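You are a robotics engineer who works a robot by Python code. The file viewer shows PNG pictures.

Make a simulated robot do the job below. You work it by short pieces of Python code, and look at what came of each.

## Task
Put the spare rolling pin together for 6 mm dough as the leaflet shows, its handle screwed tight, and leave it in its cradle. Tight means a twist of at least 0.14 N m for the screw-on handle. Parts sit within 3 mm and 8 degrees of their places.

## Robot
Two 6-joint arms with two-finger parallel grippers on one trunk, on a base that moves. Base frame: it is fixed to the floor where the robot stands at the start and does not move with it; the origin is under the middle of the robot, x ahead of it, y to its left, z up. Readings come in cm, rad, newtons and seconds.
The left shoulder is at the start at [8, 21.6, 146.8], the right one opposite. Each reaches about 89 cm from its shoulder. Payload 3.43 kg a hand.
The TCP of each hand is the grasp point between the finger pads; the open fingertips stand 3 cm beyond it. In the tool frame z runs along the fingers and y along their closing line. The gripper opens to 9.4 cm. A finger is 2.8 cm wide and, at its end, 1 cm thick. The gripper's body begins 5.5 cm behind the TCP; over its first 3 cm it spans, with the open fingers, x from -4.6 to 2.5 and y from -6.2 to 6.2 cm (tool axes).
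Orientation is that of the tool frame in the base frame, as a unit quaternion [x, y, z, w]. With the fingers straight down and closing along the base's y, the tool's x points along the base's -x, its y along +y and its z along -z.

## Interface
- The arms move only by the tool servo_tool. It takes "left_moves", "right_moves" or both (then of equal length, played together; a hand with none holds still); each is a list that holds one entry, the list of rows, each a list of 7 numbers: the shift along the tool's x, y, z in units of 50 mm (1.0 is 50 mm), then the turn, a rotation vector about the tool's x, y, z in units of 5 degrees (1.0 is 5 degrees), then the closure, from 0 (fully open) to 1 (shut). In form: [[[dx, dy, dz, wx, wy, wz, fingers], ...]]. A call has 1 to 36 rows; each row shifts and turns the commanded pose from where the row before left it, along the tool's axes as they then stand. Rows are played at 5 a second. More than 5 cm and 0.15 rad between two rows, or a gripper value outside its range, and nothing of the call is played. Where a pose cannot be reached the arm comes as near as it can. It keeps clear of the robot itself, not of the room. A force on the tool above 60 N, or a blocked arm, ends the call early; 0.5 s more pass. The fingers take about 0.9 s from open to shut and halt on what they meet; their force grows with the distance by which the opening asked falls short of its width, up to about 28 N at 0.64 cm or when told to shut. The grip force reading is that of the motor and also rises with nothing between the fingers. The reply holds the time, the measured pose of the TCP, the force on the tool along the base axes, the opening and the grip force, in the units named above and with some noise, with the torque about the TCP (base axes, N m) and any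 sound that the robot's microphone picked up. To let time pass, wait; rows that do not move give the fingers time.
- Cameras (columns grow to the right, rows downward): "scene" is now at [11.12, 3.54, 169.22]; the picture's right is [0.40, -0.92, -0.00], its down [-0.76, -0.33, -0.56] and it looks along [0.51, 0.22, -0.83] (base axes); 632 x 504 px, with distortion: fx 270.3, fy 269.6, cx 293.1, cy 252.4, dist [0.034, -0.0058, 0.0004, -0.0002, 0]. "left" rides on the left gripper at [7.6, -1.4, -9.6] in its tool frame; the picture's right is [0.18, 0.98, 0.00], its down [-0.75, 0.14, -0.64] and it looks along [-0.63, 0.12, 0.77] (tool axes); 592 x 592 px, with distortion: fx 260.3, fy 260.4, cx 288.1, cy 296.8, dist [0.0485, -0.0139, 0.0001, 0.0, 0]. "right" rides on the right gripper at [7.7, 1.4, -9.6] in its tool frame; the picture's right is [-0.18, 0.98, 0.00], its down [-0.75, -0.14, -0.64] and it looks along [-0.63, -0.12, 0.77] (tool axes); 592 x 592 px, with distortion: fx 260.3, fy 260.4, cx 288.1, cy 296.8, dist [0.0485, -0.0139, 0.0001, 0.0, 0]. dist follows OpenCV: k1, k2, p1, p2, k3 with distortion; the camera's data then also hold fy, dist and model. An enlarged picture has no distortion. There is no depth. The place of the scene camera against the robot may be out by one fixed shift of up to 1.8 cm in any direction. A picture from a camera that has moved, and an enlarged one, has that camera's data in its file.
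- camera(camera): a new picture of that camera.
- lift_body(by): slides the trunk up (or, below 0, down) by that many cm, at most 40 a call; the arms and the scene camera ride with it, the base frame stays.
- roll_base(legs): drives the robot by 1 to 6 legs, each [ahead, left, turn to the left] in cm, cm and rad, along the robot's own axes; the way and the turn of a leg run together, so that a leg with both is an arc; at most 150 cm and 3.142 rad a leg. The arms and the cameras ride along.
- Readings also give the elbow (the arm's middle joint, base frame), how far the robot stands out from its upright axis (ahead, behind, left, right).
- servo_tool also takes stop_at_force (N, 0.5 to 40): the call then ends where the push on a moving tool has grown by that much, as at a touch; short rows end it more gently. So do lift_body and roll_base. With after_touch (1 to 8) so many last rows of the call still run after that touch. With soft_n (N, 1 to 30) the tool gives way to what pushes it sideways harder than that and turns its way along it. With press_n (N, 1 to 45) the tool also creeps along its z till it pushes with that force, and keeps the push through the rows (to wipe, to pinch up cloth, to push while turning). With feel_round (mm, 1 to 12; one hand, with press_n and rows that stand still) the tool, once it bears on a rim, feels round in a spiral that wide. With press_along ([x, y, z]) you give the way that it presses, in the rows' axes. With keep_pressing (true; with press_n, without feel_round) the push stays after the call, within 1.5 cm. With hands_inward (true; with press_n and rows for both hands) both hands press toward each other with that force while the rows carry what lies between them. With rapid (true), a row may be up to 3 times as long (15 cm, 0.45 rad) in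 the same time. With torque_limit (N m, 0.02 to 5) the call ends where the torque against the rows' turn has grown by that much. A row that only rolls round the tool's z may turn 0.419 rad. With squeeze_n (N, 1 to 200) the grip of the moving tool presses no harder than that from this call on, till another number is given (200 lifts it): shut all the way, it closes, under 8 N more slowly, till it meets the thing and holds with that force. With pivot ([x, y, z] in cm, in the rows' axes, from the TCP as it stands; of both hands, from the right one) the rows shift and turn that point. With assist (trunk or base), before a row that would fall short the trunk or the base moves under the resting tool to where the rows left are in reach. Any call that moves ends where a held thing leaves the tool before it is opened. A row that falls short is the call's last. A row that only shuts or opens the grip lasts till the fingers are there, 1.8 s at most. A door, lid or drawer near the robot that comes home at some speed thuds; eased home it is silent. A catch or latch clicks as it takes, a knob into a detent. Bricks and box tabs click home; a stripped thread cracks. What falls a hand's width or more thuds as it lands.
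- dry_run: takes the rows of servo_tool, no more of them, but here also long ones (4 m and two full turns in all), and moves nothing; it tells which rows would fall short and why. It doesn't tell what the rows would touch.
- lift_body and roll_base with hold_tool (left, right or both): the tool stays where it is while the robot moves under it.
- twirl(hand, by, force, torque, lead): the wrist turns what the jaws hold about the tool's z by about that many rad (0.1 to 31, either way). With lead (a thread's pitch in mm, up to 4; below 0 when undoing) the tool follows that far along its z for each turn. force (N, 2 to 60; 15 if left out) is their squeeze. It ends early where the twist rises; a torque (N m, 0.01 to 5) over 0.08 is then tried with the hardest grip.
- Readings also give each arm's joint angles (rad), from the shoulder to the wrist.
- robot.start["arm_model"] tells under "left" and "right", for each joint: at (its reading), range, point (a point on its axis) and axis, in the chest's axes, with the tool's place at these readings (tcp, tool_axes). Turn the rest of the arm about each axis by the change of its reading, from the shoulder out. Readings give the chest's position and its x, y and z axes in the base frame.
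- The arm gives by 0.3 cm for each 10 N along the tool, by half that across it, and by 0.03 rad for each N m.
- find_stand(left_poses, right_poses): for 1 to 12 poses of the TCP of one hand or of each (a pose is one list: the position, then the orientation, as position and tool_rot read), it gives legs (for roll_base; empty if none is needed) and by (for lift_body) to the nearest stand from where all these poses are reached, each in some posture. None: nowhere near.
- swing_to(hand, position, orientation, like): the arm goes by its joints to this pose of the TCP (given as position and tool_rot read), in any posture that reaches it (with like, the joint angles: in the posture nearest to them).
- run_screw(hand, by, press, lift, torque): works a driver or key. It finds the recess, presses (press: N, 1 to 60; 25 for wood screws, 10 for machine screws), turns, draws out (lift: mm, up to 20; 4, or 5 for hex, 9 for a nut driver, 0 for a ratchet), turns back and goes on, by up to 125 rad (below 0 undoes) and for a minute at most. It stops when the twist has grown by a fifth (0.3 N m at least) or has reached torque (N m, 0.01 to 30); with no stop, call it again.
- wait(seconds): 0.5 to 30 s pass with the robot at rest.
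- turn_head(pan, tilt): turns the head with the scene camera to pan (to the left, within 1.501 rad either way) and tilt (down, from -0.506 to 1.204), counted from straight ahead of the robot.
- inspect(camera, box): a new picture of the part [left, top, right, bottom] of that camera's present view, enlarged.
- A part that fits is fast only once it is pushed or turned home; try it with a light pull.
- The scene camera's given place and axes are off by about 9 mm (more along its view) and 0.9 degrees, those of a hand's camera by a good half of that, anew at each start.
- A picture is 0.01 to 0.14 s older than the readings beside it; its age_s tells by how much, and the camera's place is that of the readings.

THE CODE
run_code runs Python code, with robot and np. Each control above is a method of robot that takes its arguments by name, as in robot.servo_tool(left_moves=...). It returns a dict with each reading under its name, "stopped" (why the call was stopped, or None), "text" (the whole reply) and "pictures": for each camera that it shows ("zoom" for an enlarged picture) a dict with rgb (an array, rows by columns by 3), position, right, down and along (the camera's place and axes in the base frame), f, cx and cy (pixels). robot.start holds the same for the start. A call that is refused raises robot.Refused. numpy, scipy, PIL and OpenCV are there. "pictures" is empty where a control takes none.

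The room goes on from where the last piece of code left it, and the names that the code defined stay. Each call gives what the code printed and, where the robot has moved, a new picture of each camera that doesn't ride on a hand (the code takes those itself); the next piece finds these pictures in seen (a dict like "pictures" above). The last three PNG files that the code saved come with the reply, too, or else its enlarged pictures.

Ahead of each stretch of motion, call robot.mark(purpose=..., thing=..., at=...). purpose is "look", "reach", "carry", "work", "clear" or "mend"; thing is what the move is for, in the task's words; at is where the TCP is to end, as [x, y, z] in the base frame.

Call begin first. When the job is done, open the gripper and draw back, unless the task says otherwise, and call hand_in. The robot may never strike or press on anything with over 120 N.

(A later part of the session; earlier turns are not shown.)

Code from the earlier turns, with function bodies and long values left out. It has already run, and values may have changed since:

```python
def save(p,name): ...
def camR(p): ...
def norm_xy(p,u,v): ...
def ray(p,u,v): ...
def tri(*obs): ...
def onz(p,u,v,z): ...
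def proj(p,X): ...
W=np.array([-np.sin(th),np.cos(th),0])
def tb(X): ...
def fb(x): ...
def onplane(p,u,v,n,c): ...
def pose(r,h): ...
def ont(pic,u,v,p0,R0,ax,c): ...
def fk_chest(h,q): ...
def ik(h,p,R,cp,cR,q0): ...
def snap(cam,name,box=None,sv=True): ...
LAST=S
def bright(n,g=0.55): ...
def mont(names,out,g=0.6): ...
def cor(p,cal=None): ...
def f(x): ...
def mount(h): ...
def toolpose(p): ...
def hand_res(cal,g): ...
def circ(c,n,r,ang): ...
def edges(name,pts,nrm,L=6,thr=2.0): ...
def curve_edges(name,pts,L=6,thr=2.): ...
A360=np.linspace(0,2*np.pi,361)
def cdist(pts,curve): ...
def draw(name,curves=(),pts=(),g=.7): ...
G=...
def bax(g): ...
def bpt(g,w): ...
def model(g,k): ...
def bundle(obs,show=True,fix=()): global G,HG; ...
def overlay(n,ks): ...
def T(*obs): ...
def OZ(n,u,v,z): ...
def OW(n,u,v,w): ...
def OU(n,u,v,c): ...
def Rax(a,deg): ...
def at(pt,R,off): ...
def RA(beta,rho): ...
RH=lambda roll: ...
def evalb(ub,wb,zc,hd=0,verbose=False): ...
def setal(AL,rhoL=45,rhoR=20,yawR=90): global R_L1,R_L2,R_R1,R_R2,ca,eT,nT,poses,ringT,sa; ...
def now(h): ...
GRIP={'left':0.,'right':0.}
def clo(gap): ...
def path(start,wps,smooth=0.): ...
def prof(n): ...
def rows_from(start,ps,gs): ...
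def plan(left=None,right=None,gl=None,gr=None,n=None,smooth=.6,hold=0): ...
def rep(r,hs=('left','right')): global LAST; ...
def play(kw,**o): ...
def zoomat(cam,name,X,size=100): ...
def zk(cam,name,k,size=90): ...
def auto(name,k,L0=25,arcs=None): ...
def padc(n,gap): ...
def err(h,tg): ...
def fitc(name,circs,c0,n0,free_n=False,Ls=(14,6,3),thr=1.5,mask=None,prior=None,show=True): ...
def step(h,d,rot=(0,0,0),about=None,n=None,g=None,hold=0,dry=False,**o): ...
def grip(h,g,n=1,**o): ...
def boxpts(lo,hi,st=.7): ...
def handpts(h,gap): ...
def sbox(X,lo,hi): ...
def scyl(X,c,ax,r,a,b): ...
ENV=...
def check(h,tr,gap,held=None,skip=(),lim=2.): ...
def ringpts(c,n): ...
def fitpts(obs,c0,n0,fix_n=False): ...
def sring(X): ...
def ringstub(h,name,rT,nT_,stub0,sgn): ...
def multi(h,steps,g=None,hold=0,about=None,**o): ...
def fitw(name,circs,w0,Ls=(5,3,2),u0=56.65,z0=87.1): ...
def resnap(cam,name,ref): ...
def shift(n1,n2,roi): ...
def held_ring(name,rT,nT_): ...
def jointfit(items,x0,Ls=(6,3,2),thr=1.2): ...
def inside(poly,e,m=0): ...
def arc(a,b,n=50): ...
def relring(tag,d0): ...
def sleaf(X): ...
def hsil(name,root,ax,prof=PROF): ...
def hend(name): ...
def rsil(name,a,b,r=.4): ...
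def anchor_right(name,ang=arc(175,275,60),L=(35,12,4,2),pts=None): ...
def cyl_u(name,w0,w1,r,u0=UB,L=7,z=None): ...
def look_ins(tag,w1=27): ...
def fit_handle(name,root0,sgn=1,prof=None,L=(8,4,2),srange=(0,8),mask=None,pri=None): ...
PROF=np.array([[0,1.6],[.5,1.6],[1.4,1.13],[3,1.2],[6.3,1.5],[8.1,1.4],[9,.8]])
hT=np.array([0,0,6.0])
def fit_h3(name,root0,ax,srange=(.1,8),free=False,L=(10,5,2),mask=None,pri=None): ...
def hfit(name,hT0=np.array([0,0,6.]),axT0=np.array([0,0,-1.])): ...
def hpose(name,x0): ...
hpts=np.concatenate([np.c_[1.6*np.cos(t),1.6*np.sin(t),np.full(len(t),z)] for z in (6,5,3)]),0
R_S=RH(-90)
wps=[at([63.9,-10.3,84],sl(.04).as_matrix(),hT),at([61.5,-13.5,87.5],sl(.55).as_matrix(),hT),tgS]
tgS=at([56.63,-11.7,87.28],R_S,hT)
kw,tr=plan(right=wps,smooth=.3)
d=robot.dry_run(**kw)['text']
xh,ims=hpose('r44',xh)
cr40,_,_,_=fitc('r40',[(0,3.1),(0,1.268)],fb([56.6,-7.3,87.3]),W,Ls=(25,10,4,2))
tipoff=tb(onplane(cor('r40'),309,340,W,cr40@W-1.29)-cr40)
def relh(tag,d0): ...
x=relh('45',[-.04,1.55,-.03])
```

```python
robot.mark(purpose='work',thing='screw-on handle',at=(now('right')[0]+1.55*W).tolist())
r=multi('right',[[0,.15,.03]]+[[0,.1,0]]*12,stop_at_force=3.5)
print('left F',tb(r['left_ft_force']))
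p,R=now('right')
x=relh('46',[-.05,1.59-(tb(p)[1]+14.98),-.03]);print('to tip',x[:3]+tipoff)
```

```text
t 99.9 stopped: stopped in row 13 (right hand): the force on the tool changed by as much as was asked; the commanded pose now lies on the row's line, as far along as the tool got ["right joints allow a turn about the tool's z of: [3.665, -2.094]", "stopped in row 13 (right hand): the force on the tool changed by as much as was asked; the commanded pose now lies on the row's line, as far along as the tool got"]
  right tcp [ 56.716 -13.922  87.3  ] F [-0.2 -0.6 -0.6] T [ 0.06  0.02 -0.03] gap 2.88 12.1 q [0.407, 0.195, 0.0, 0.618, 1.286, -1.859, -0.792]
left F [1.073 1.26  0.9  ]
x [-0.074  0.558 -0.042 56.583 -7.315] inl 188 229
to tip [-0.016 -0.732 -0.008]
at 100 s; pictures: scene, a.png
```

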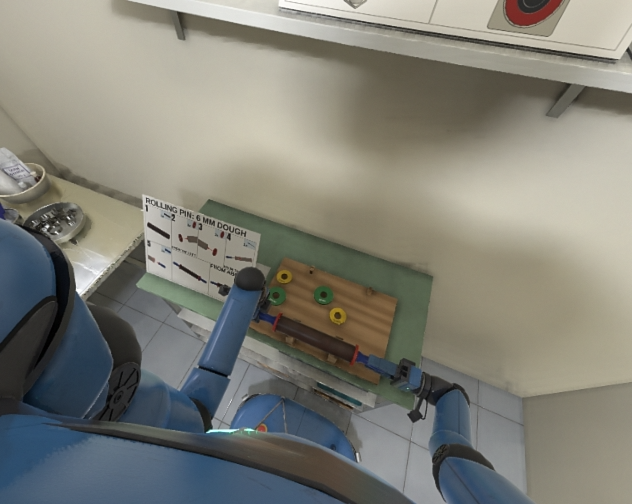

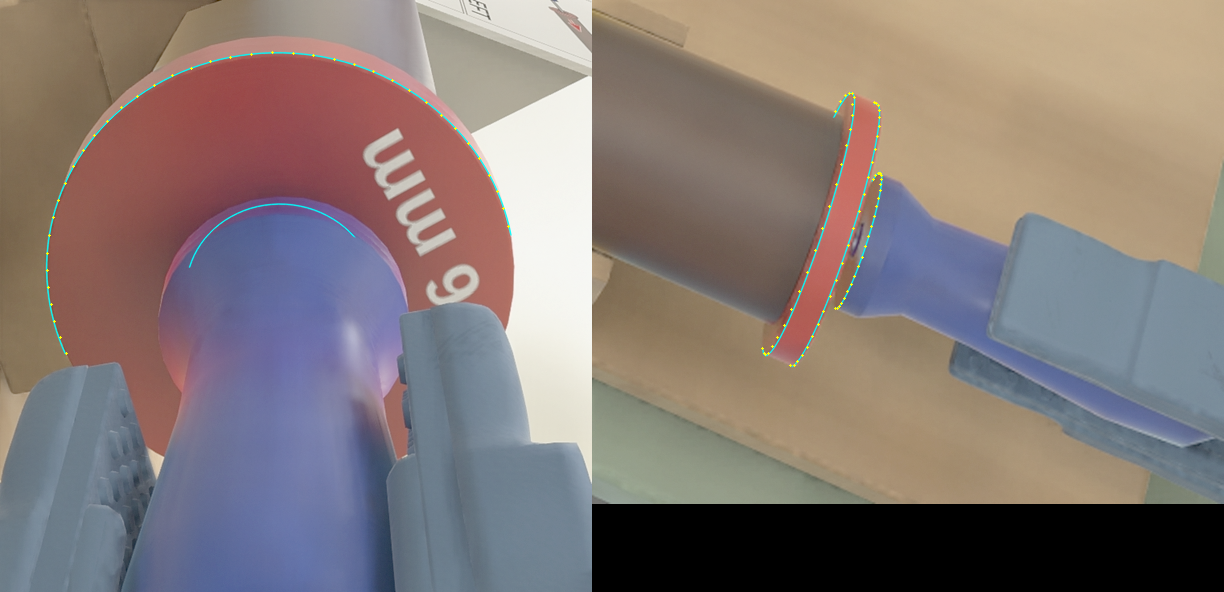

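```python
def rollnow():
    p,R=now('right');x=tb(R[:,0]);return np.degrees(np.arctan2(x[0],x[2]))
def rollrows(deg,g,dz=0,stepdeg=20):
    n=int(np.ceil(abs(deg)/stepdeg));return [[0.,0.,dz/n/5,0.,0.,float(deg/n/5),float(g)] for _ in range(n)]
p,R=now('right');check('right',[(p,RH(a)) for a in range(-120,101,10)],4.0,lim=2.5)
kw={'right_moves':[rollrows(100-rollnow(),1,stepdeg=14)]};d=robot.dry_run(**kw)['text'];print(d);assert d.startswith('every')
r=play(kw,press_n=3,torque_limit=.15,squeeze_n=9)
print('left F',tb(r['left_ft_force']),'T',tb(r['left_wrist_torque']),'roll',rollnow())
def gapfit(tag,g0):
    sn='s'+tag;zoomat('scene',sn,fb([[56.7,-9,87.2]]),40)
    cb=lambda x:fb([x[2],x[3],87.21]);cf=lambda x:cb(x)+fb([x[0],-x[1],.03])
    items=[(sn,lambda x,a:circ(cb(x),W,3.1,a),arc(170,350),None,1),(sn,lambda x,a:circ(cb(x)+.6*W,W,3.1,a),arc(150,380),None,1)]
    x,ims=jointfit(items,[.06,g0,56.59,-7.31],Ls=(6,3,2))
    c,_=fit_h3(sn,cf(x),-W,srange=(.3,2.7),L=(6,3,2),pri=lambda c,n:np.array([(c[2]-87.24)*30]*20))
    print('gap',x[3]-tb(c)[1],'du',tb(c)[0]-x[2]);return x[3]-tb(c)[1],draw(sn,hsil(sn,c,-W,PROF[:4]))
g,im=gapfit('47',.5);xh2,ims=hpose('r47',xh);mont([ims[0],im],'a.png')
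c,_=fit_h3('s46z',fb([56.65,-7.87,87.24]),-W,srange=(.3,2.7),L=(6,3,2),pri=lambda c,n:np.array([(c[2]-87.24)*30]*20))
```

```text
right 23 {('fing', 'board'): (2.03, 1), ('body', 'table'): (0.42, 17), ('cam', 'table'): (2.06, 22)} q [ 0.405  0.209  0.     0.589  1.279 -1.857  2.502]
every row is in reach
t 103.2 stopped: None ["right joints allow a turn about the tool's z of: [0.349, -5.411]"]
  right tcp [ 56.754 -13.885  87.443] F [-0.3 -2.7 -0.4] T [-0.1  -0.03 -0.01] gap 2.85 8.8 q [0.403, 0.185, 0.0, 0.641, 1.286, -1.855, 2.531]
left F [-0.826  3.028  0.   ] T [ 0.003  0.01  -0.01 ] roll 100.11344583097075
x [ 6.000e-02 -1.938e+08  5.659e+01 -7.315e+00] inl 63 99
s47 root [5.665e+01 1.938e+08 8.724e+01] ax [ 0. -1.  0.] inl 20 20
gap -193797707.79100525 du 0.06000000068623024
x [-0.027 -0.011  6.002  0.01   0.004] inl 147 153
s46z root [56.636 -7.897 87.24 ] ax [ 0. -1.  0.] inl 160 160
at 103 s; pictures: scene, a.png
```

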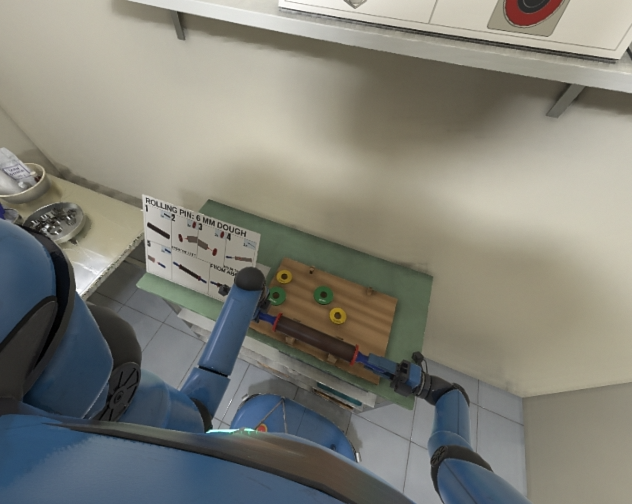

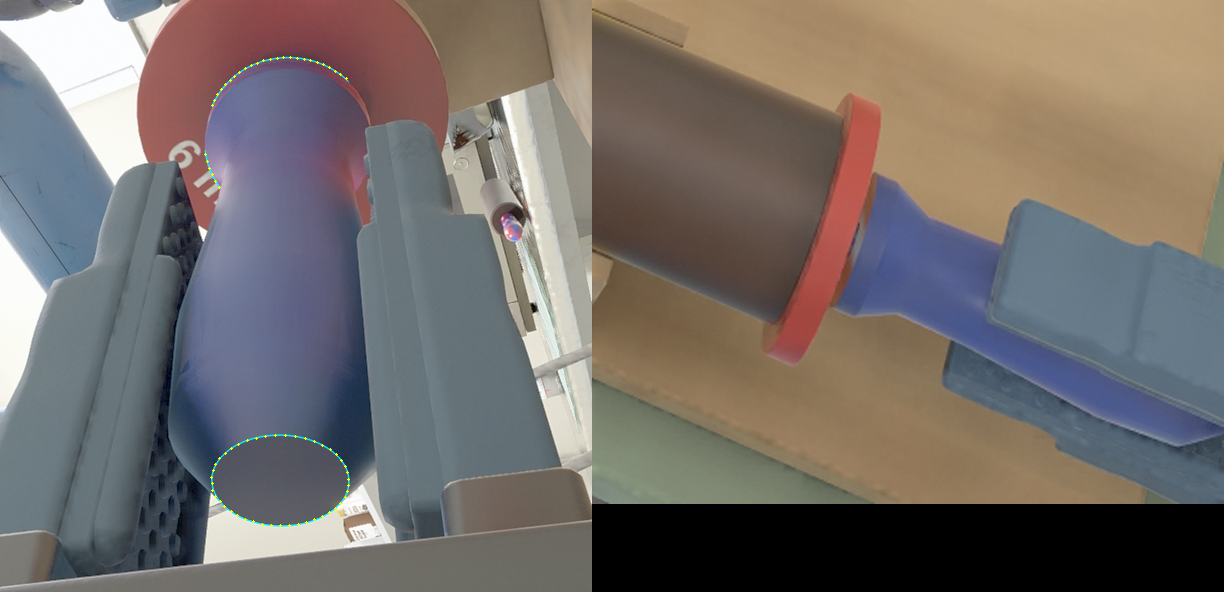

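```python
def gapfit(tag,g0):
    sn='s'+tag;zoomat('scene',sn,fb([[56.7,-9,87.2]]),40)
    cb=lambda x:fb([x[0],x[1],87.21])
    items=[(sn,lambda x,a:circ(cb(x),W,3.1,a),arc(170,350),None,1),(sn,lambda x,a:circ(cb(x)+.6*W,W,3.1,a),arc(150,380),None,1)]
    x,ims=jointfit(items,[56.59,-7.31],Ls=(6,3,2))
    c,_=fit_h3(sn,cb(x)+fb([.05,-g0,.03]),-W,srange=(.4,2.7),L=(6,3,2),pri=lambda c,n:np.array([(c[2]-87.24)*30]*20))
    print('gap',x[1]-tb(c)[1],'du',tb(c)[0]-x[0]);return x[1]-tb(c)[1],draw(sn,hsil(sn,c,-W,PROF[:4]))
g,im=gapfit('47',.5);print(shift('s46z','s47',(285,170,345,225)),shift('s46z','s47',(245,295,305,325)))
zoomat('scene','s47l',[fb([56.6,19,87.3])],40);print(shift('s39','s47l',(280,195,345,230)))
mont([im,'s47l'],'a.png')
```

```text
x [56.593 -7.316] inl 62 99
s47 root [56.621 -7.793 87.24 ] ax [ 0. -1.  0.] inl 160 160
gap 0.4770340217422042 du 0.02764073525191435
(array([-4.649, -1.155]), 0.9975276589393616) (array([-4.639, -0.847]), 0.9800449013710022)
(array([-2.869, -1.944]), 0.9936192035675049)
at 103 s; pictures: a.png
```

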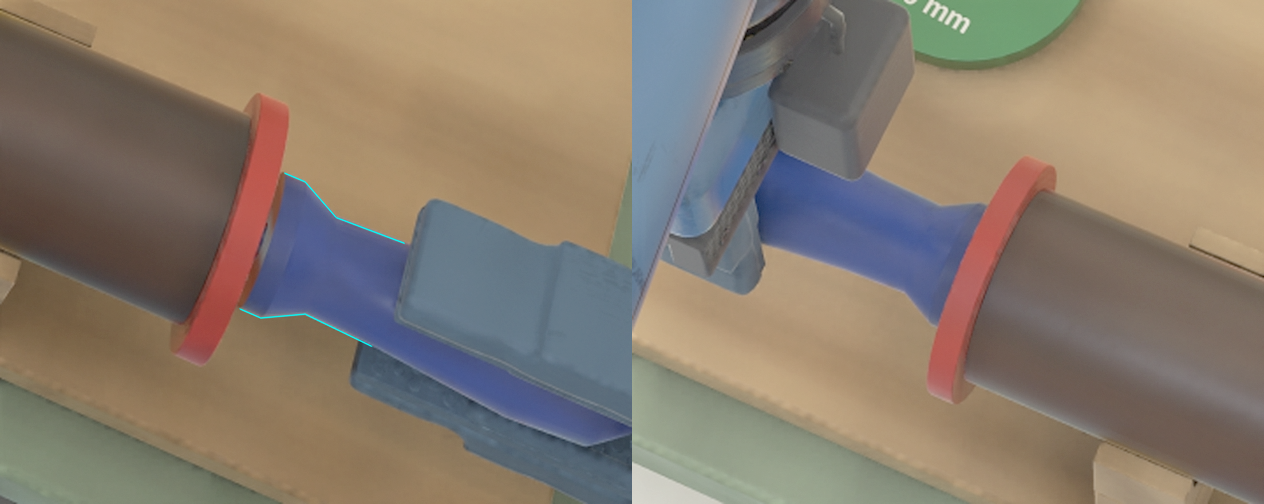

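```python
r=grip('right',clo(3.9))
xh2,ims=hpose('r48',xh2);g,im=gapfit('48',.5)
def leftw(tag):
    sn='s'+tag+'l';zoomat('scene',sn,[fb([56.6,19,87.3])],40)
    c,_=fit_h3(sn,fb([56.52,18.08,87.25]),W,srange=(.6,3.2),L=(6,3,2),pri=lambda c,n:np.array([(c[2]-87.25)*30]*20));return tb(c)[1]
leftw('48')
for sn in ('s39','s47l'): fit_h3(sn,fb([56.52,18.08,87.25]),W,srange=(.6,3.2),L=(6,3,2),pri=lambda c,n:np.array([(c[2]-87.25)*30]*20))
mont([ims[0],im],'a.png')
```

```text
t 104.0 stopped: None ["right joints allow a turn about the tool's z of: [0.349, -5.411]"]
  right tcp [ 56.683 -13.72   87.339] F [ 0.7 -1.   0.4] T [-0.05  0.02 -0.01] gap 3.88 0.0 q [0.4, 0.188, 0.0, 0.63, 1.29, -1.854, 2.519]
x [0.047 0.033 5.858 0.011 0.003] inl 148 153
x [56.589 -7.32 ] inl 60 99
s48 root [56.615 -7.815 87.24 ] ax [ 0. -1.  0.] inl 160 160
gap 0.4951423348553794 du 0.026005120818403782
s48l root [56.54  18.132 87.249] ax [-0.  1.  0.] inl 160 160
s39 root [56.514 18.066 87.249] ax [-0.  1.  0.] inl 160 160
s47l root [56.539 18.167 87.249] ax [-0.  1.  0.] inl 160 160
at 104 s; pictures: scene, a.png
```

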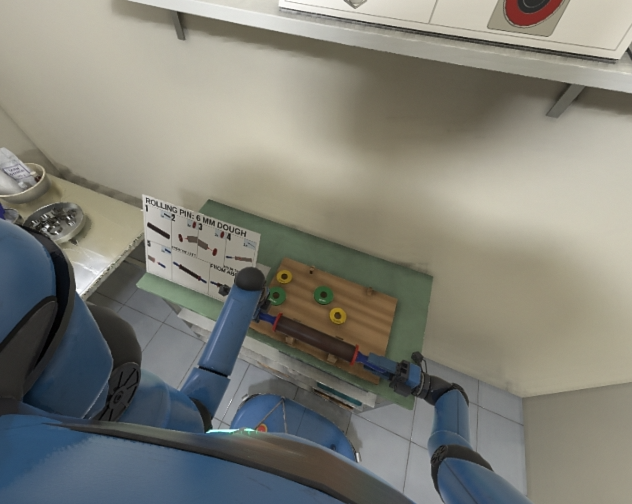

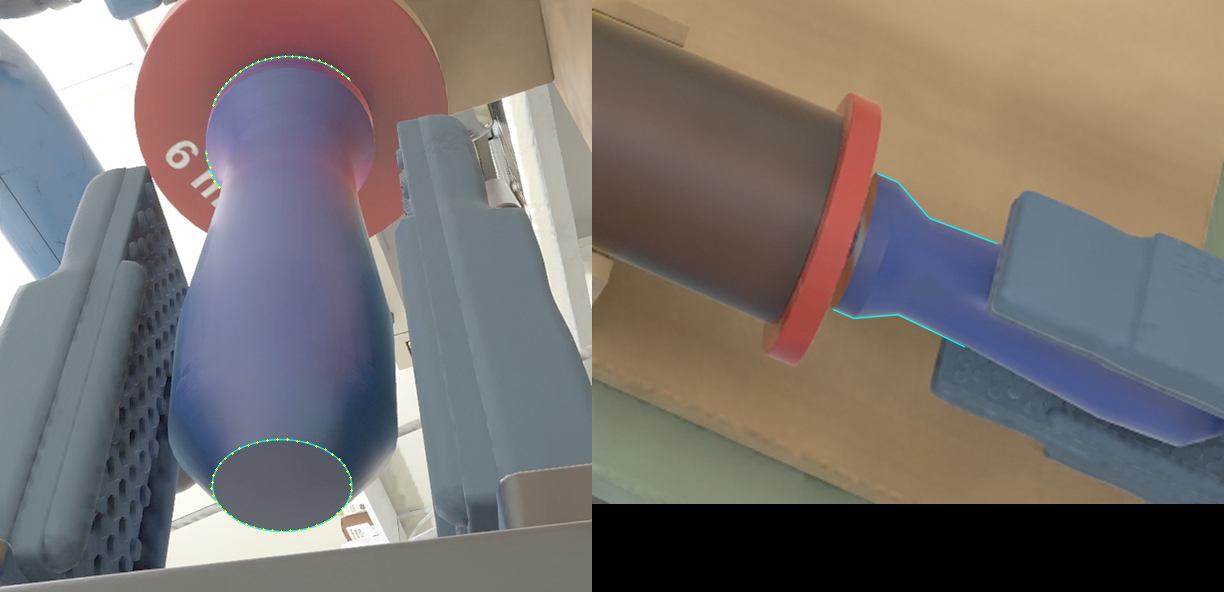

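```python
def back(to=-120,du=0,dw=0,dz=0):
    a=to-rollnow();n=int(np.ceil(abs(a)/22.5));g=clo(3.9)
    rows=[] if GRIP['right']==g else [[0.]*6+[g]]
    if du or dz:
        p,R=now('right');d=fb([du,0,dz])@R/5;rows+=[[float(d[0]),float(d[1]),0,0,0,-1.5,g]];a+=7.5
    rows+=rollrows(a,g,dz=dw,stepdeg=22.5)
    return play({'right_moves':[rows]})
def fwd(to=100,lead=.1,sq=6,tl=.12,stepdeg=20):
    a=to-rollnow()
    r=play({'right_moves':[[[0.]*6+[1.]]+rollrows(a,1,dz=lead*a/360,stepdeg=stepdeg)]},torque_limit=tl,squeeze_n=sq)
    print('   left F',tb(r['left_ft_force']).round(1),'T',tb(r['left_wrist_torque']).round(2),'roll',round(rollnow(),1));return r
r=back(du=.04)
xh2,ims=hpose('r49',xh2)
try: r=fwd()
except robot.Refused as e: print(e)
g,im=gapfit('50',.45);print('D',leftw('50')+7.316+g)
mont([ims[0],im],'a.png')
```

```text
t 106.6 stopped: None ["right joints allow a turn about the tool's z of: [4.189, -1.571]"]
  right tcp [ 56.704 -13.819  87.384] F [-0.6 -0.2  0.1] T [ 0.02  0.01 -0.01] gap 3.88 0.0 q [0.401, 0.188, 0.0, 0.632, 1.292, -1.854, -1.314]
x [-0.033 -0.043  5.991  0.004 -0.004] inl 138 148
t 110.8 stopped: None ["right joints allow a turn about the tool's z of: [0.349, -5.411]"]
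  right tcp [ 56.729 -13.732  87.345] F [ 0.1 -0.4  0.3] T [-0.01  0.04 -0.01] gap 2.86 5.6 q [0.4, 0.183, 0.0, 0.642, 1.295, -1.852, 2.534]
   left F [-0.9 -0.2  1.1] T [ 0.05 -0.01  0.08] roll 100.1
x [56.643 -7.317] inl 63 99
s50 root [56.746 -7.756 87.24 ] ax [ 0. -1.  0.] inl 160 160
gap 0.43920041999166415 du 0.10240004975869255
s50l root [56.556 18.13  87.249] ax [-0.  1.  0.] inl 160 160
D 25.88537761350662
at 111 s; pictures: scene, a.png
```

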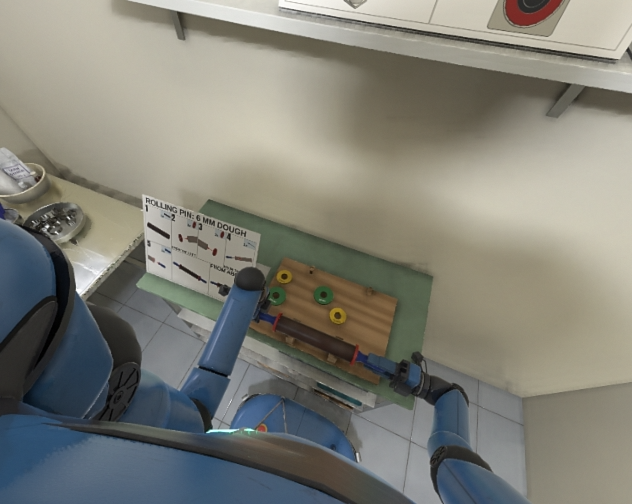

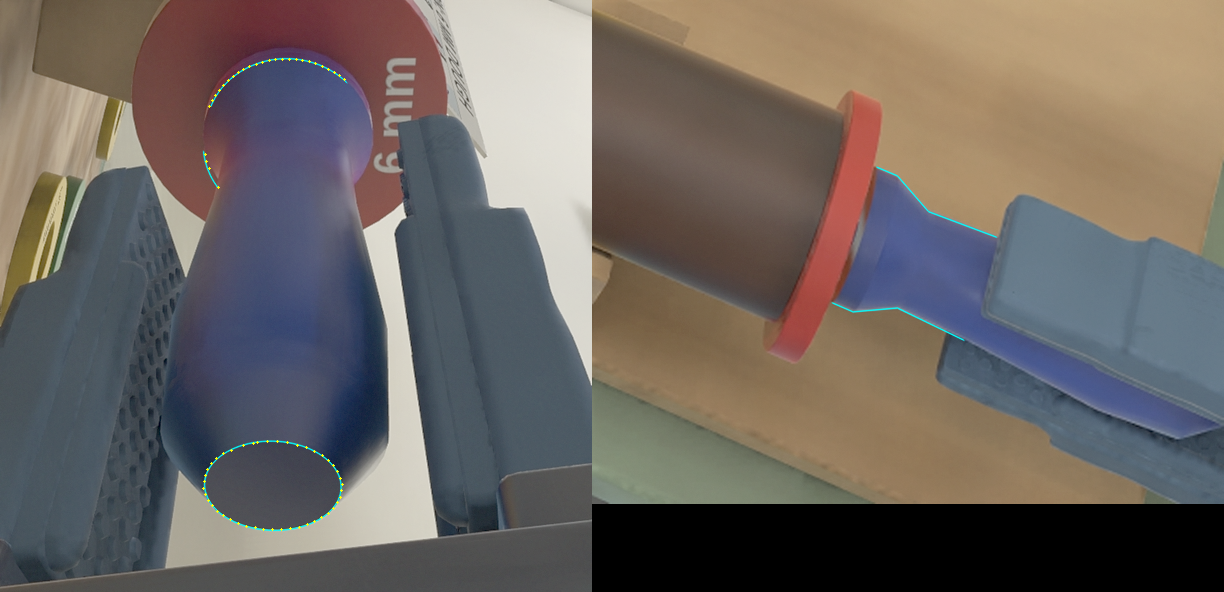

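```python
import io,contextlib
def quiet(f,*a,**k):
    with contextlib.redirect_stdout(io.StringIO()): return f(*a,**k)
def meas(tag,g0):
    sn='s'+tag;zoomat('scene',sn,fb([[56.7,-9,87.2]]),40)
    cb=lambda x:fb([x[0],x[1],87.21])
    items=[(sn,lambda x,a:circ(cb(x),W,3.1,a),arc(170,350),None,1),(sn,lambda x,a:circ(cb(x)+.6*W,W,3.1,a),arc(150,380),None,1)]
    x,ims=quiet(jointfit,items,[56.59,-7.31],Ls=(6,3,2))
    c,_=quiet(fit_h3,sn,cb(x)+fb([.05,-g0,.03]),-W,srange=(.5,2.6),L=(6,3,2),pri=lambda c,n:np.array([(c[2]-87.24)*30]*20))
    wl=quiet(leftw,tag);c=tb(c);return dict(ring=x.round(3),gap=round(x[1]-c[1],3),uh=round(c[0],3),wl=round(wl,3),D=round(wl-c[1],3))
m=dict(gap=.44,D=25.885);K=50
def strokes(n,du=0,dz=0):
    global m,K
    for i in range(n):
        r=quiet(back,du=du if i==0 else 0,dz=dz if i==0 else 0)
        if r['stopped']: print('back',r['stopped']);break
        r=quiet(fwd);K+=1;m2=meas(str(K),max(0,m['gap']-.06));dD=m['D']-m2['D'];m=m2
        print(K,r['stopped'],'roll',round(rollnow()),'F',tb(r['right_ft_force']).round(1),'T',tb(r['right_wrist_torque']).round(2),'LF',tb(r['left_ft_force']).round(1),m,'dD',round(dD,3),[l for l in r['text'].split('\n') if 'sound' in l or 'heard' in l])
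        if r['stopped'] or dD<.03 or np.linalg.norm(r['right_ft_force'])>6: break
strokes(4,du=-.08,dz=-.04)
snap('right','r54',[195,175,395,375],0);mont(['r54','s%d'%K],'a.png')
```

```text
51 None roll 100 F [ 0.3 -0.8 -0.1] T [ 0.03 -0.05 -0.05] LF [ 0.8 -0.3  0.9] {'ring': array([56.557, -7.328]), 'gap': np.float64(0.347), 'uh': np.float64(56.567), 'wl': np.float64(18.123), 'D': np.float64(25.798)} dD 0.087 []
52 None roll 100 F [ 0.7 -0.3 -0.3] T [-0.1  -0.01  0.05] LF [-0.1  0.9  0.3] {'ring': array([56.552, -7.333]), 'gap': np.float64(0.271), 'uh': np.float64(56.595), 'wl': np.float64(18.123), 'D': np.float64(25.727)} dD 0.071 []
53 None roll 100 F [ 0.9 -3.2  0.6] T [ 0.04 -0.02  0.02] LF [-0.1  2.1  0.6] {'ring': array([56.571, -7.339]), 'gap': np.float64(0.174), 'uh': np.float64(56.629), 'wl': np.float64(18.129), 'D': np.float64(25.642)} dD 0.085 []
54 None roll 100 F [-0.2 -2.   0.2] T [ 0.06 -0.06 -0.04] LF [0.5 1.6 0.2] {'ring': array([56.576, -7.341]), 'gap': np.float64(0.105), 'uh': np.float64(56.609), 'wl': np.float64(18.136), 'D': np.float64(25.582)} dD 0.06 []
at 139 s; pictures: scene, a.png
```

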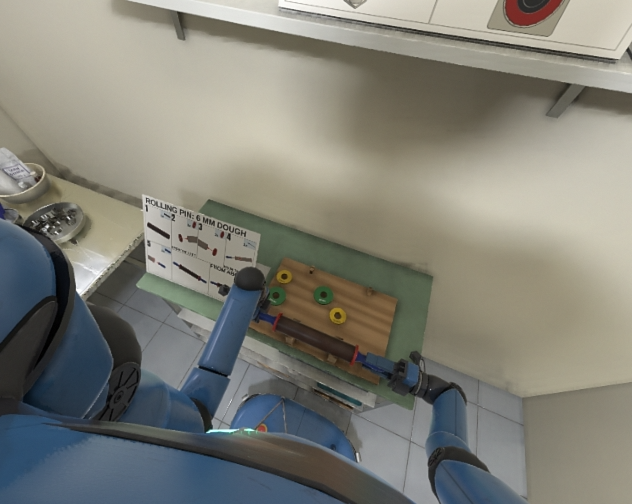

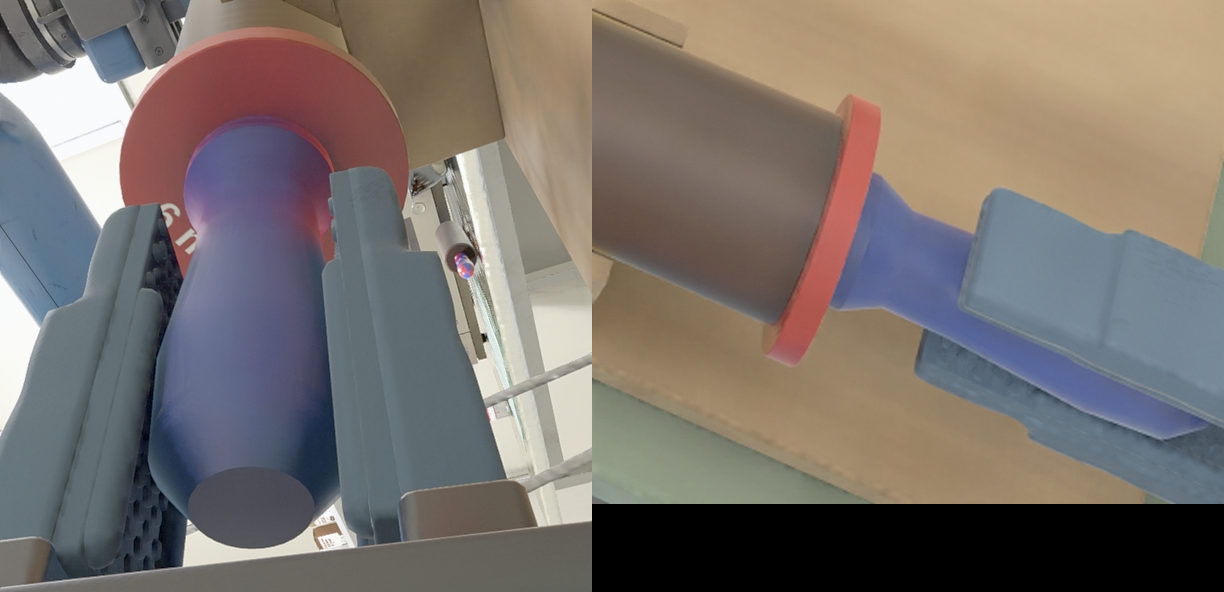

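```python
strokes(4)
print(LAST['text'])
snap('right','r58',[195,175,395,375],0);mont(['r58','s%d'%K],'a.png')
```

```text
55 stopped in row 11 (right hand): the torque grew by the amount asked; the commanded pose is now the measured one roll 29 F [ 0.4  0.1 -0.6] T [-0.05  0.1  -0.04] LF [-0.7  0.1  1.3] {'ring': array([56.577, -7.333]), 'gap': np.float64(0.066), 'uh': np.float64(56.582), 'wl': np.float64(18.113), 'D': np.float64(25.512)} dD 0.07 []
t: 145.6
left_position: [47.96, 38.83, 88.94]
left_tool_rot: [0.607, 0.795, 0.003, -0.003]
left_ft_force: [-0.7, -0.1, 1.3]
left_wrist_torque: [-0.06, -0.06, -0.05]
left_finger_gap: 2.88
left_grip_force: 27.9
left_joint angles: [0.12, -0.194, 0.0, 1.848, -0.005, -1.653, -1.691]
left_elbow: [18.61, 26.49, 110.54]
right_position: [58.2, 2.61, 87.31]
right_tool_rot: [-0.56, -0.435, -0.273, 0.65]
right_ft_force: [0.4, 0.2, -0.6]
right_wrist_torque: [-0.07, 0.08, -0.04]
right_finger_gap: 2.93
right_grip_force: 4.0
right_joint angles: [0.38, 0.182, 0.0, 0.641, 1.304, -1.84, 1.299]
right_elbow: [42.99, -14.91, 111.88]
right joints allow a turn about the tool's z of: [1.571, -4.189]
trunk travel left (down, up): [-79.9, 4.1]
robot x, y, heading: [19.42, 4.9, 0.271]
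stands out: [44.3, 38.8, 35.8, 37.3]
chest position: [19.44, 4.71, 146.72]
chest axes: [[0.9644, 0.2646, 0.0002], [-0.2646, 0.9644, 0.0001], [-0.0002, -0.0001, 1.0]]
head pan, tilt: [0.412, 0.981]
stopped in row 11 (right hand): the torque grew by the amount asked; the commanded pose is now the measured one
at 146 s; pictures: scene, a.png
```

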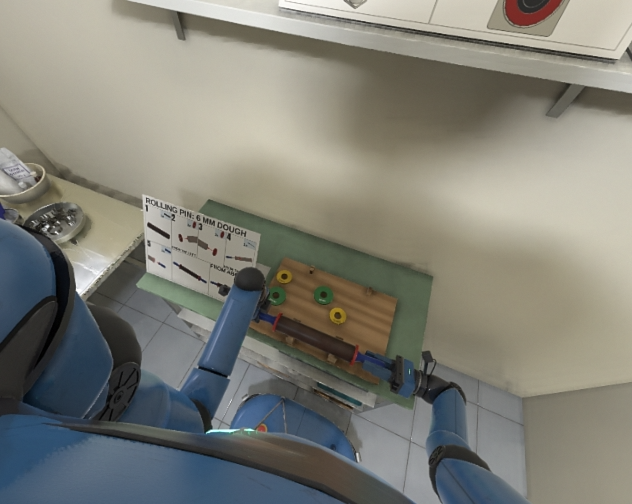

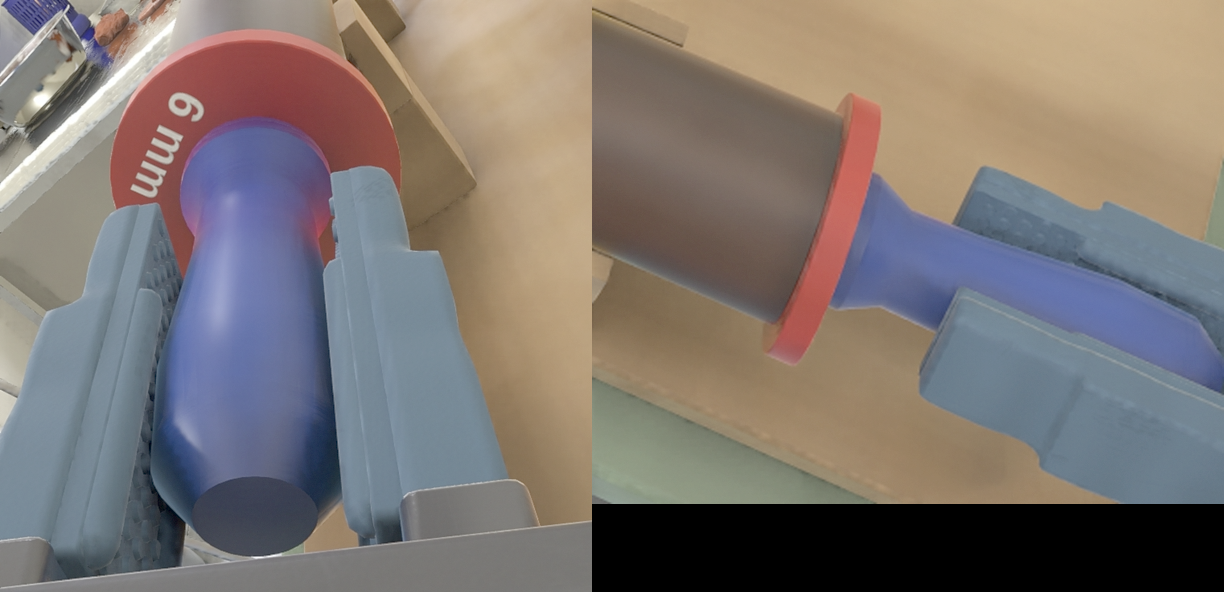

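```python
def tq(r): print('   twist right',tb(r['right_wrist_torque'])[1].round(3),'left',(tb(r['left_wrist_torque'])[1]).round(3),'LF',tb(r['left_ft_force']).round(1),'roll',round(rollnow(),1),'q7',r['right_joint angles'][6])
r=grip('right',1,squeeze_n=15);tq(r)
t0=tb(r['right_wrist_torque'])[1]
r=play({'right_moves':[rollrows(18,1,stepdeg=.6)]},torque_limit=float(.2+np.clip(t0,0,.1)));tq(r)
print(meas('59',.05))
```

```text
t 146.7 stopped: None ["right joints allow a turn about the tool's z of: [1.571, -4.189]"]
  right tcp [ 56.739 -12.956  87.285] F [-0.8 -0.1  1.9] T [-0.    0.06  0.02] gap 2.88 14.2 q [0.38, 0.185, 0.0, 0.634, 1.306, -1.841, 1.295]
   twist right 0.063 left -0.052 LF [-0.3  0.5  1.4] roll 29.4 q7 1.295
t 154.1 stopped: stopped in row 30 (right hand): the torque grew by the amount asked; the commanded pose is now the measured one ["right joints allow a turn about the tool's z of: [1.396, -4.538]", 'stopped in row 30 (right hand): the torque grew by the amount asked; the commanded pose is now the measured one']
  right tcp [ 56.812 -13.017  87.353] F [-0.7  0.7  1.4] T [ 0.03 -0.01  0.02] gap 2.88 14.0 q [0.38, 0.188, 0.0, 0.621, 1.307, -1.841, 1.59]
   twist right -0.008 left 0.004 LF [0.3 0.  0.4] roll 46.7 q7 1.59
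{'ring': array([56.589, -7.327]), 'gap': np.float64(0.07), 'uh': np.float64(56.616), 'wl': np.float64(18.114), 'D': np.float64(25.51)}
at 154 s; pictures: scene, 591_zoom.png, 593_zoom.png
```

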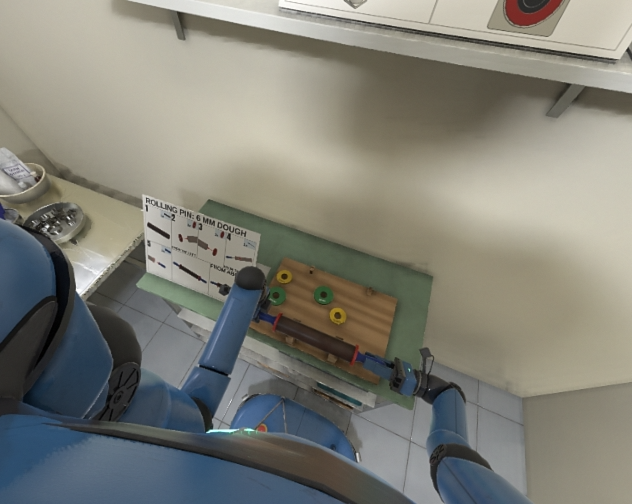

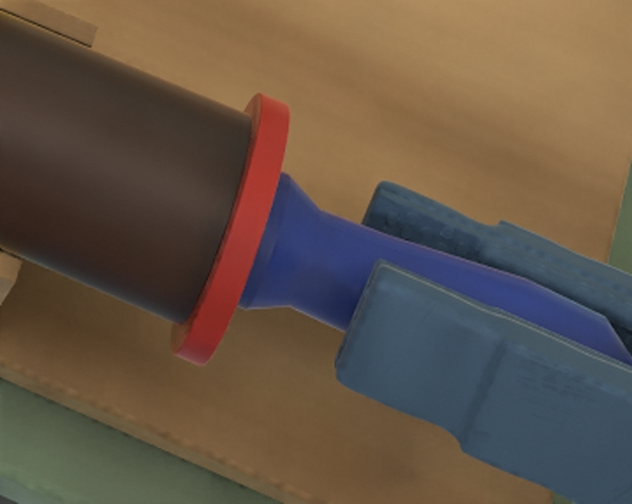

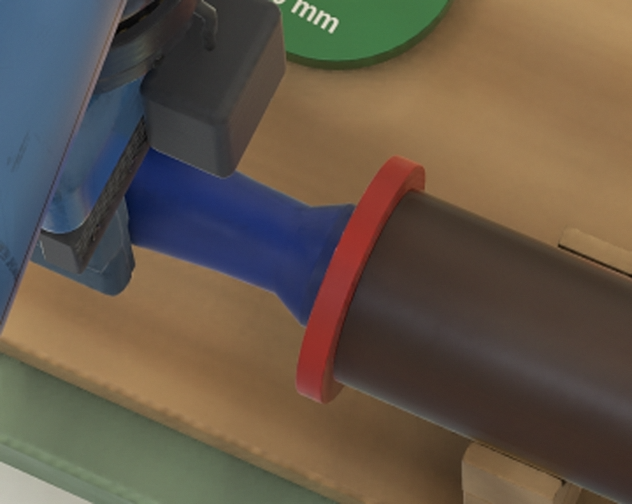

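```python
r=play({'right_moves':[rollrows(3,1,stepdeg=.75)+[[0.]*6+[1.]]*2]},torque_limit=.38);tq(r);print(r['text'])
```

```text
t 156.1 stopped: None ["right joints allow a turn about the tool's z of: [1.222, -4.538]"]
  right tcp [ 56.775 -13.218  87.274] F [-1.   0.6  1.4] T [-0.02 -0.22 -0.03] gap 2.88 13.7 q [0.38, 0.19, 0.0, 0.62, 1.307, -1.841, 1.628]
   twist right -0.223 left 0.246 LF [-0.1  1.2  1. ] roll 48.9 q7 1.628
t: 156.1
left_position: [47.98, 38.83, 88.94]
left_tool_rot: [0.606, 0.795, -0.006, -0.008]
left_ft_force: [-0.4, 1.1, 1.0]
left_mean force: [0.31, 0.12, 0.98]
left_wrist_torque: [-0.09, 0.23, 0.03]
left_finger_gap: 2.83
left_grip_force: 27.7
left_joint angles: [0.117, -0.182, 0.0, 1.838, -0.009, -1.676, -1.688]
left_elbow: [18.57, 26.72, 110.46]
right_position: [58.26, 2.5, 87.28]
right_tool_rot: [-0.623, -0.332, -0.16, 0.69]
right_ft_force: [-1.1, 0.3, 1.4]
right_mean force: [-0.86, -0.26, 0.52]
right_wrist_torque: [0.04, -0.22, -0.03]
right_finger_gap: 2.88
right_grip_force: 13.7
right_joint angles: [0.38, 0.19, 0.0, 0.62, 1.307, -1.841, 1.628]
right_elbow: [43.51, -14.96, 111.89]
right joints allow a turn about the tool's z of: [1.222, -4.538]
trunk travel left (down, up): [-79.9, 4.1]
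robot x, y, heading: [19.42, 4.9, 0.271]
stands out: [46.2, 38.8, 35.8, 37.4]
chest position: [19.47, 4.72, 146.72]
chest axes: [[0.9644, 0.2646, 0.0], [-0.2646, 0.9644, 0.0], [0.0, 0.0, 1.0]]
head pan, tilt: [0.412, 0.981]
at 156 s; pictures: scene
```

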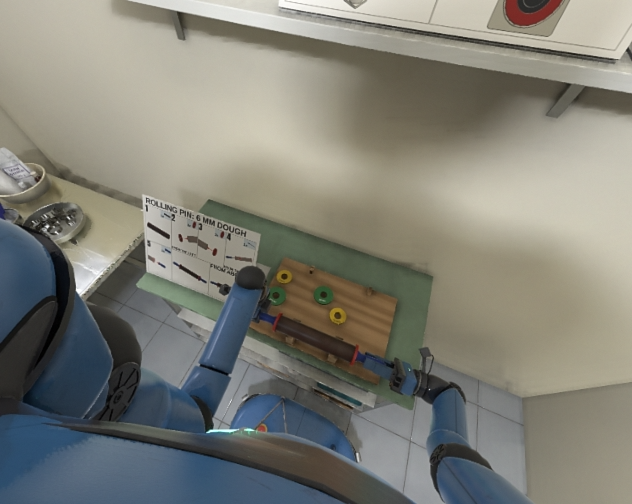

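```python
pl,Rl=now('left');pr_,Rr=now('right')
tl_=(pl+fb([0,1.5,8]),Rl);tr_=(pr_+Rr[:,0]*5+fb([0,-6,4]),Rr)
robot.mark(purpose='clear',thing='rolling pin',at=tr_[0].tolist())
r=play({'left_moves':[[[0.]*6+[1.],[0.]*6+[clo(5.5)]]],'right_moves':[[[0.]*6+[clo(6)]]*2]})
kw,tr=plan(left=[tl_],right=[(pr_+Rr[:,0]*3.5+fb([0,-3.5,0]),Rr),tr_],smooth=.3)
ENV['pin']=lambda X:scyl(X,[56.6,87.2],1,1.6,-16.4,27.1)
d=robot.dry_run(**kw)['text'];print(d);check('left',tr['left'],5.5);check('right',tr['right'],6)
assert d.startswith('every') and r['left_finger_gap']>4 and r['right_finger_gap']>4
r=play(kw)
zoomat('scene','sF',fb([[56.6,29,87.2],[56.6,-18,87.2],[80,5,82]]),50)
zoomat('scene','sFr',fb([[56.7,-9,87.2]]),45);zoomat('scene','sFl',[fb([56.6,19,87.3])],45)
snap('left','lF',None,0);snap('right','rF',None,0)
mont(['sF'],'a.png',.9);mont(['sFl','sFr'],'b.png',.8);mont(['lF','rF'],'c.png',.9)
```

```text
t 157.7 stopped: None ["left joints allow a turn about the tool's z of: [1.222, -4.538]", "right joints allow a turn about the tool's z of: [1.222, -4.538]"]
  left tcp [56.559 24.673 88.919] F [0.1 0.1 0. ] T [ 0.    0.01 -0.01] gap 5.46 0.0 q [0.119, -0.185, 0.0, 1.841, -0.007, -1.667, -1.689]
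  right tcp [ 56.707 -13.067  87.201] F [0.2 0.1 0.1] T [ 0.02 -0.01  0.04] gap 5.95 0.0 q [0.38, 0.187, 0.0, 0.628, 1.307, -1.84, 1.641]
every row is in reach
left 6 {('fing', 'pin'): (1.08, 0)} q [ 0.174 -0.152  0.     2.065 -0.01  -1.932 -1.748]
right 6 {('fing', 'board'): (1.79, 0), ('fing', 'pin'): (1.33, 0), ('body', 'table'): (0.72, 0)} q [ 0.496  0.172  0.     0.949  1.347 -2.007  1.924]
t 159.3 stopped: None ["left joints allow a turn about the tool's z of: [1.222, -4.712]", "right joints allow a turn about the tool's z of: [1.047, -4.887]"]
  left tcp [56.467 26.186 97.028] F [ 0.5 -0.2 -0.3] T [-0.03 -0.    0.02] gap 5.46 0.0 q [0.171, -0.157, 0.0, 2.072, -0.005, -1.93, -1.744]
  right tcp [ 60.594 -19.198  94.764] F [-1.5  0.6 -0.3] T [0.04 0.02 0.  ] gap 5.95 0.1 q [0.496, 0.175, 0.0, 0.953, 1.346, -2.009, 1.932]
at 159 s; pictures: scene, a.png, b.png, c.png
```

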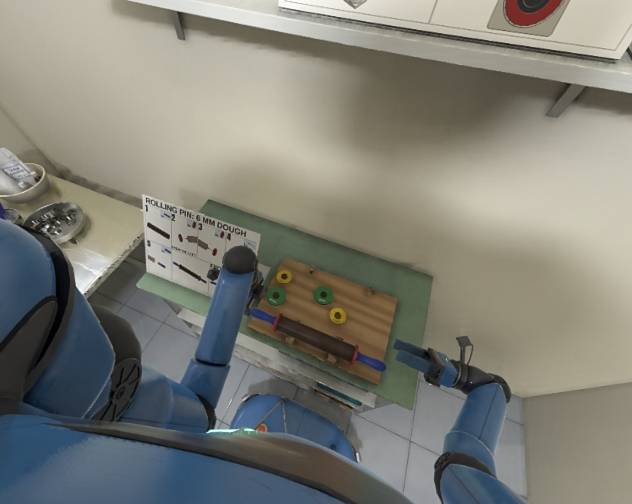

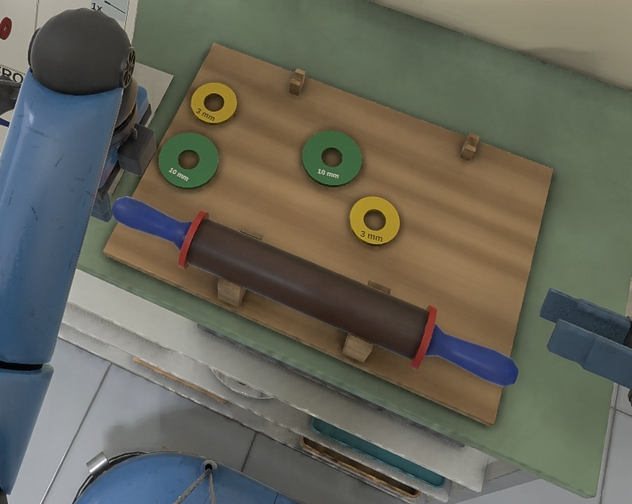

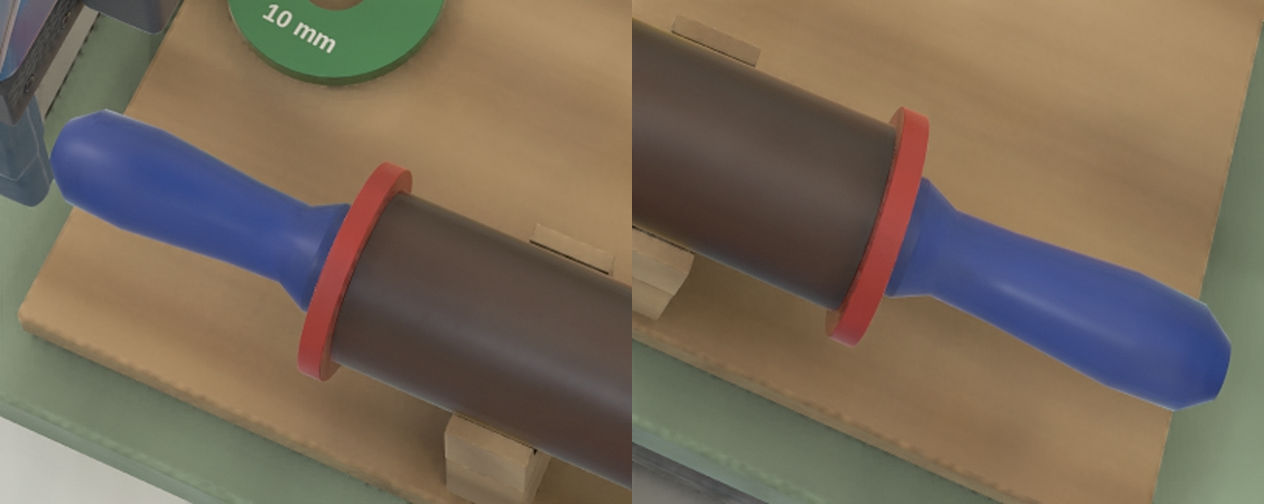

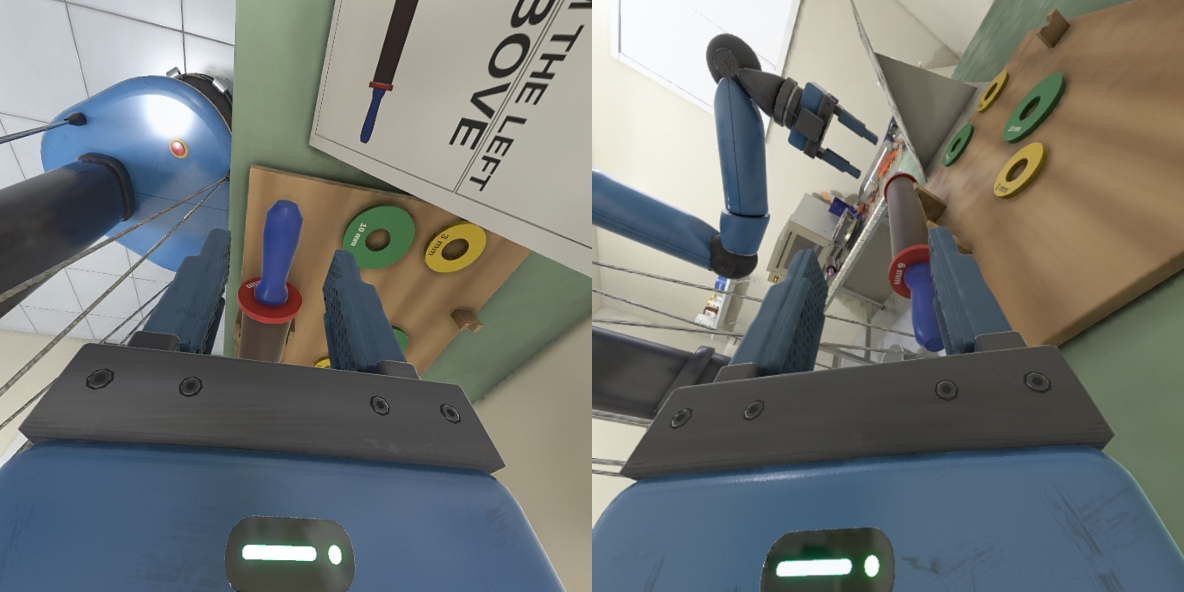

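```python
print(meas('60',.07));out=fitw('sFl',[(0,3.1),(.6,3.1)],17.4,z0=87.2);out=fitw('sFr',[(0,3.1),(-.6,3.1)],-6.7,z0=87.2)
print('barrel ends at start',G['wbl'],G['wbr'])
```

```text
{'ring': array([56.603, -7.325]), 'gap': np.float64(0.074), 'uh': np.float64(56.627), 'wl': np.float64(18.119), 'D': np.float64(25.518)}
sFl c [56.541 17.386 87.2  ] n [-0.  1.  0.] inl 141 / 198
sFr c [56.591 -6.695 87.2  ] n [-0.  1.  0.] inl 135 / 210
barrel ends at start 17.3606852506361 -6.700234869188019
at 159 s; pictures: 620_zoom.png, 622_zoom.png
```

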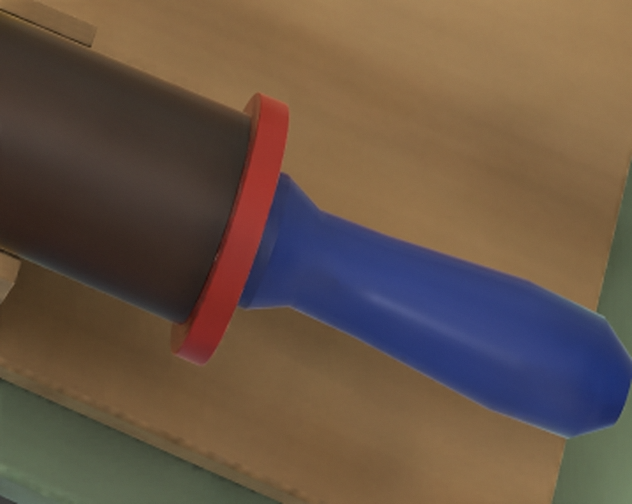

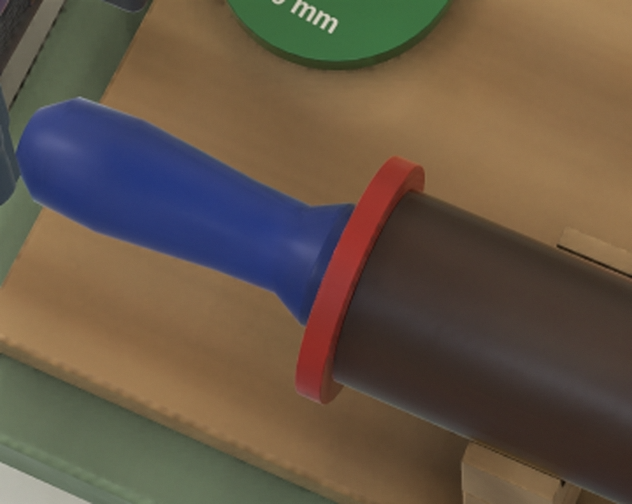

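Request:
hand_in()

```text
Handed in.
```

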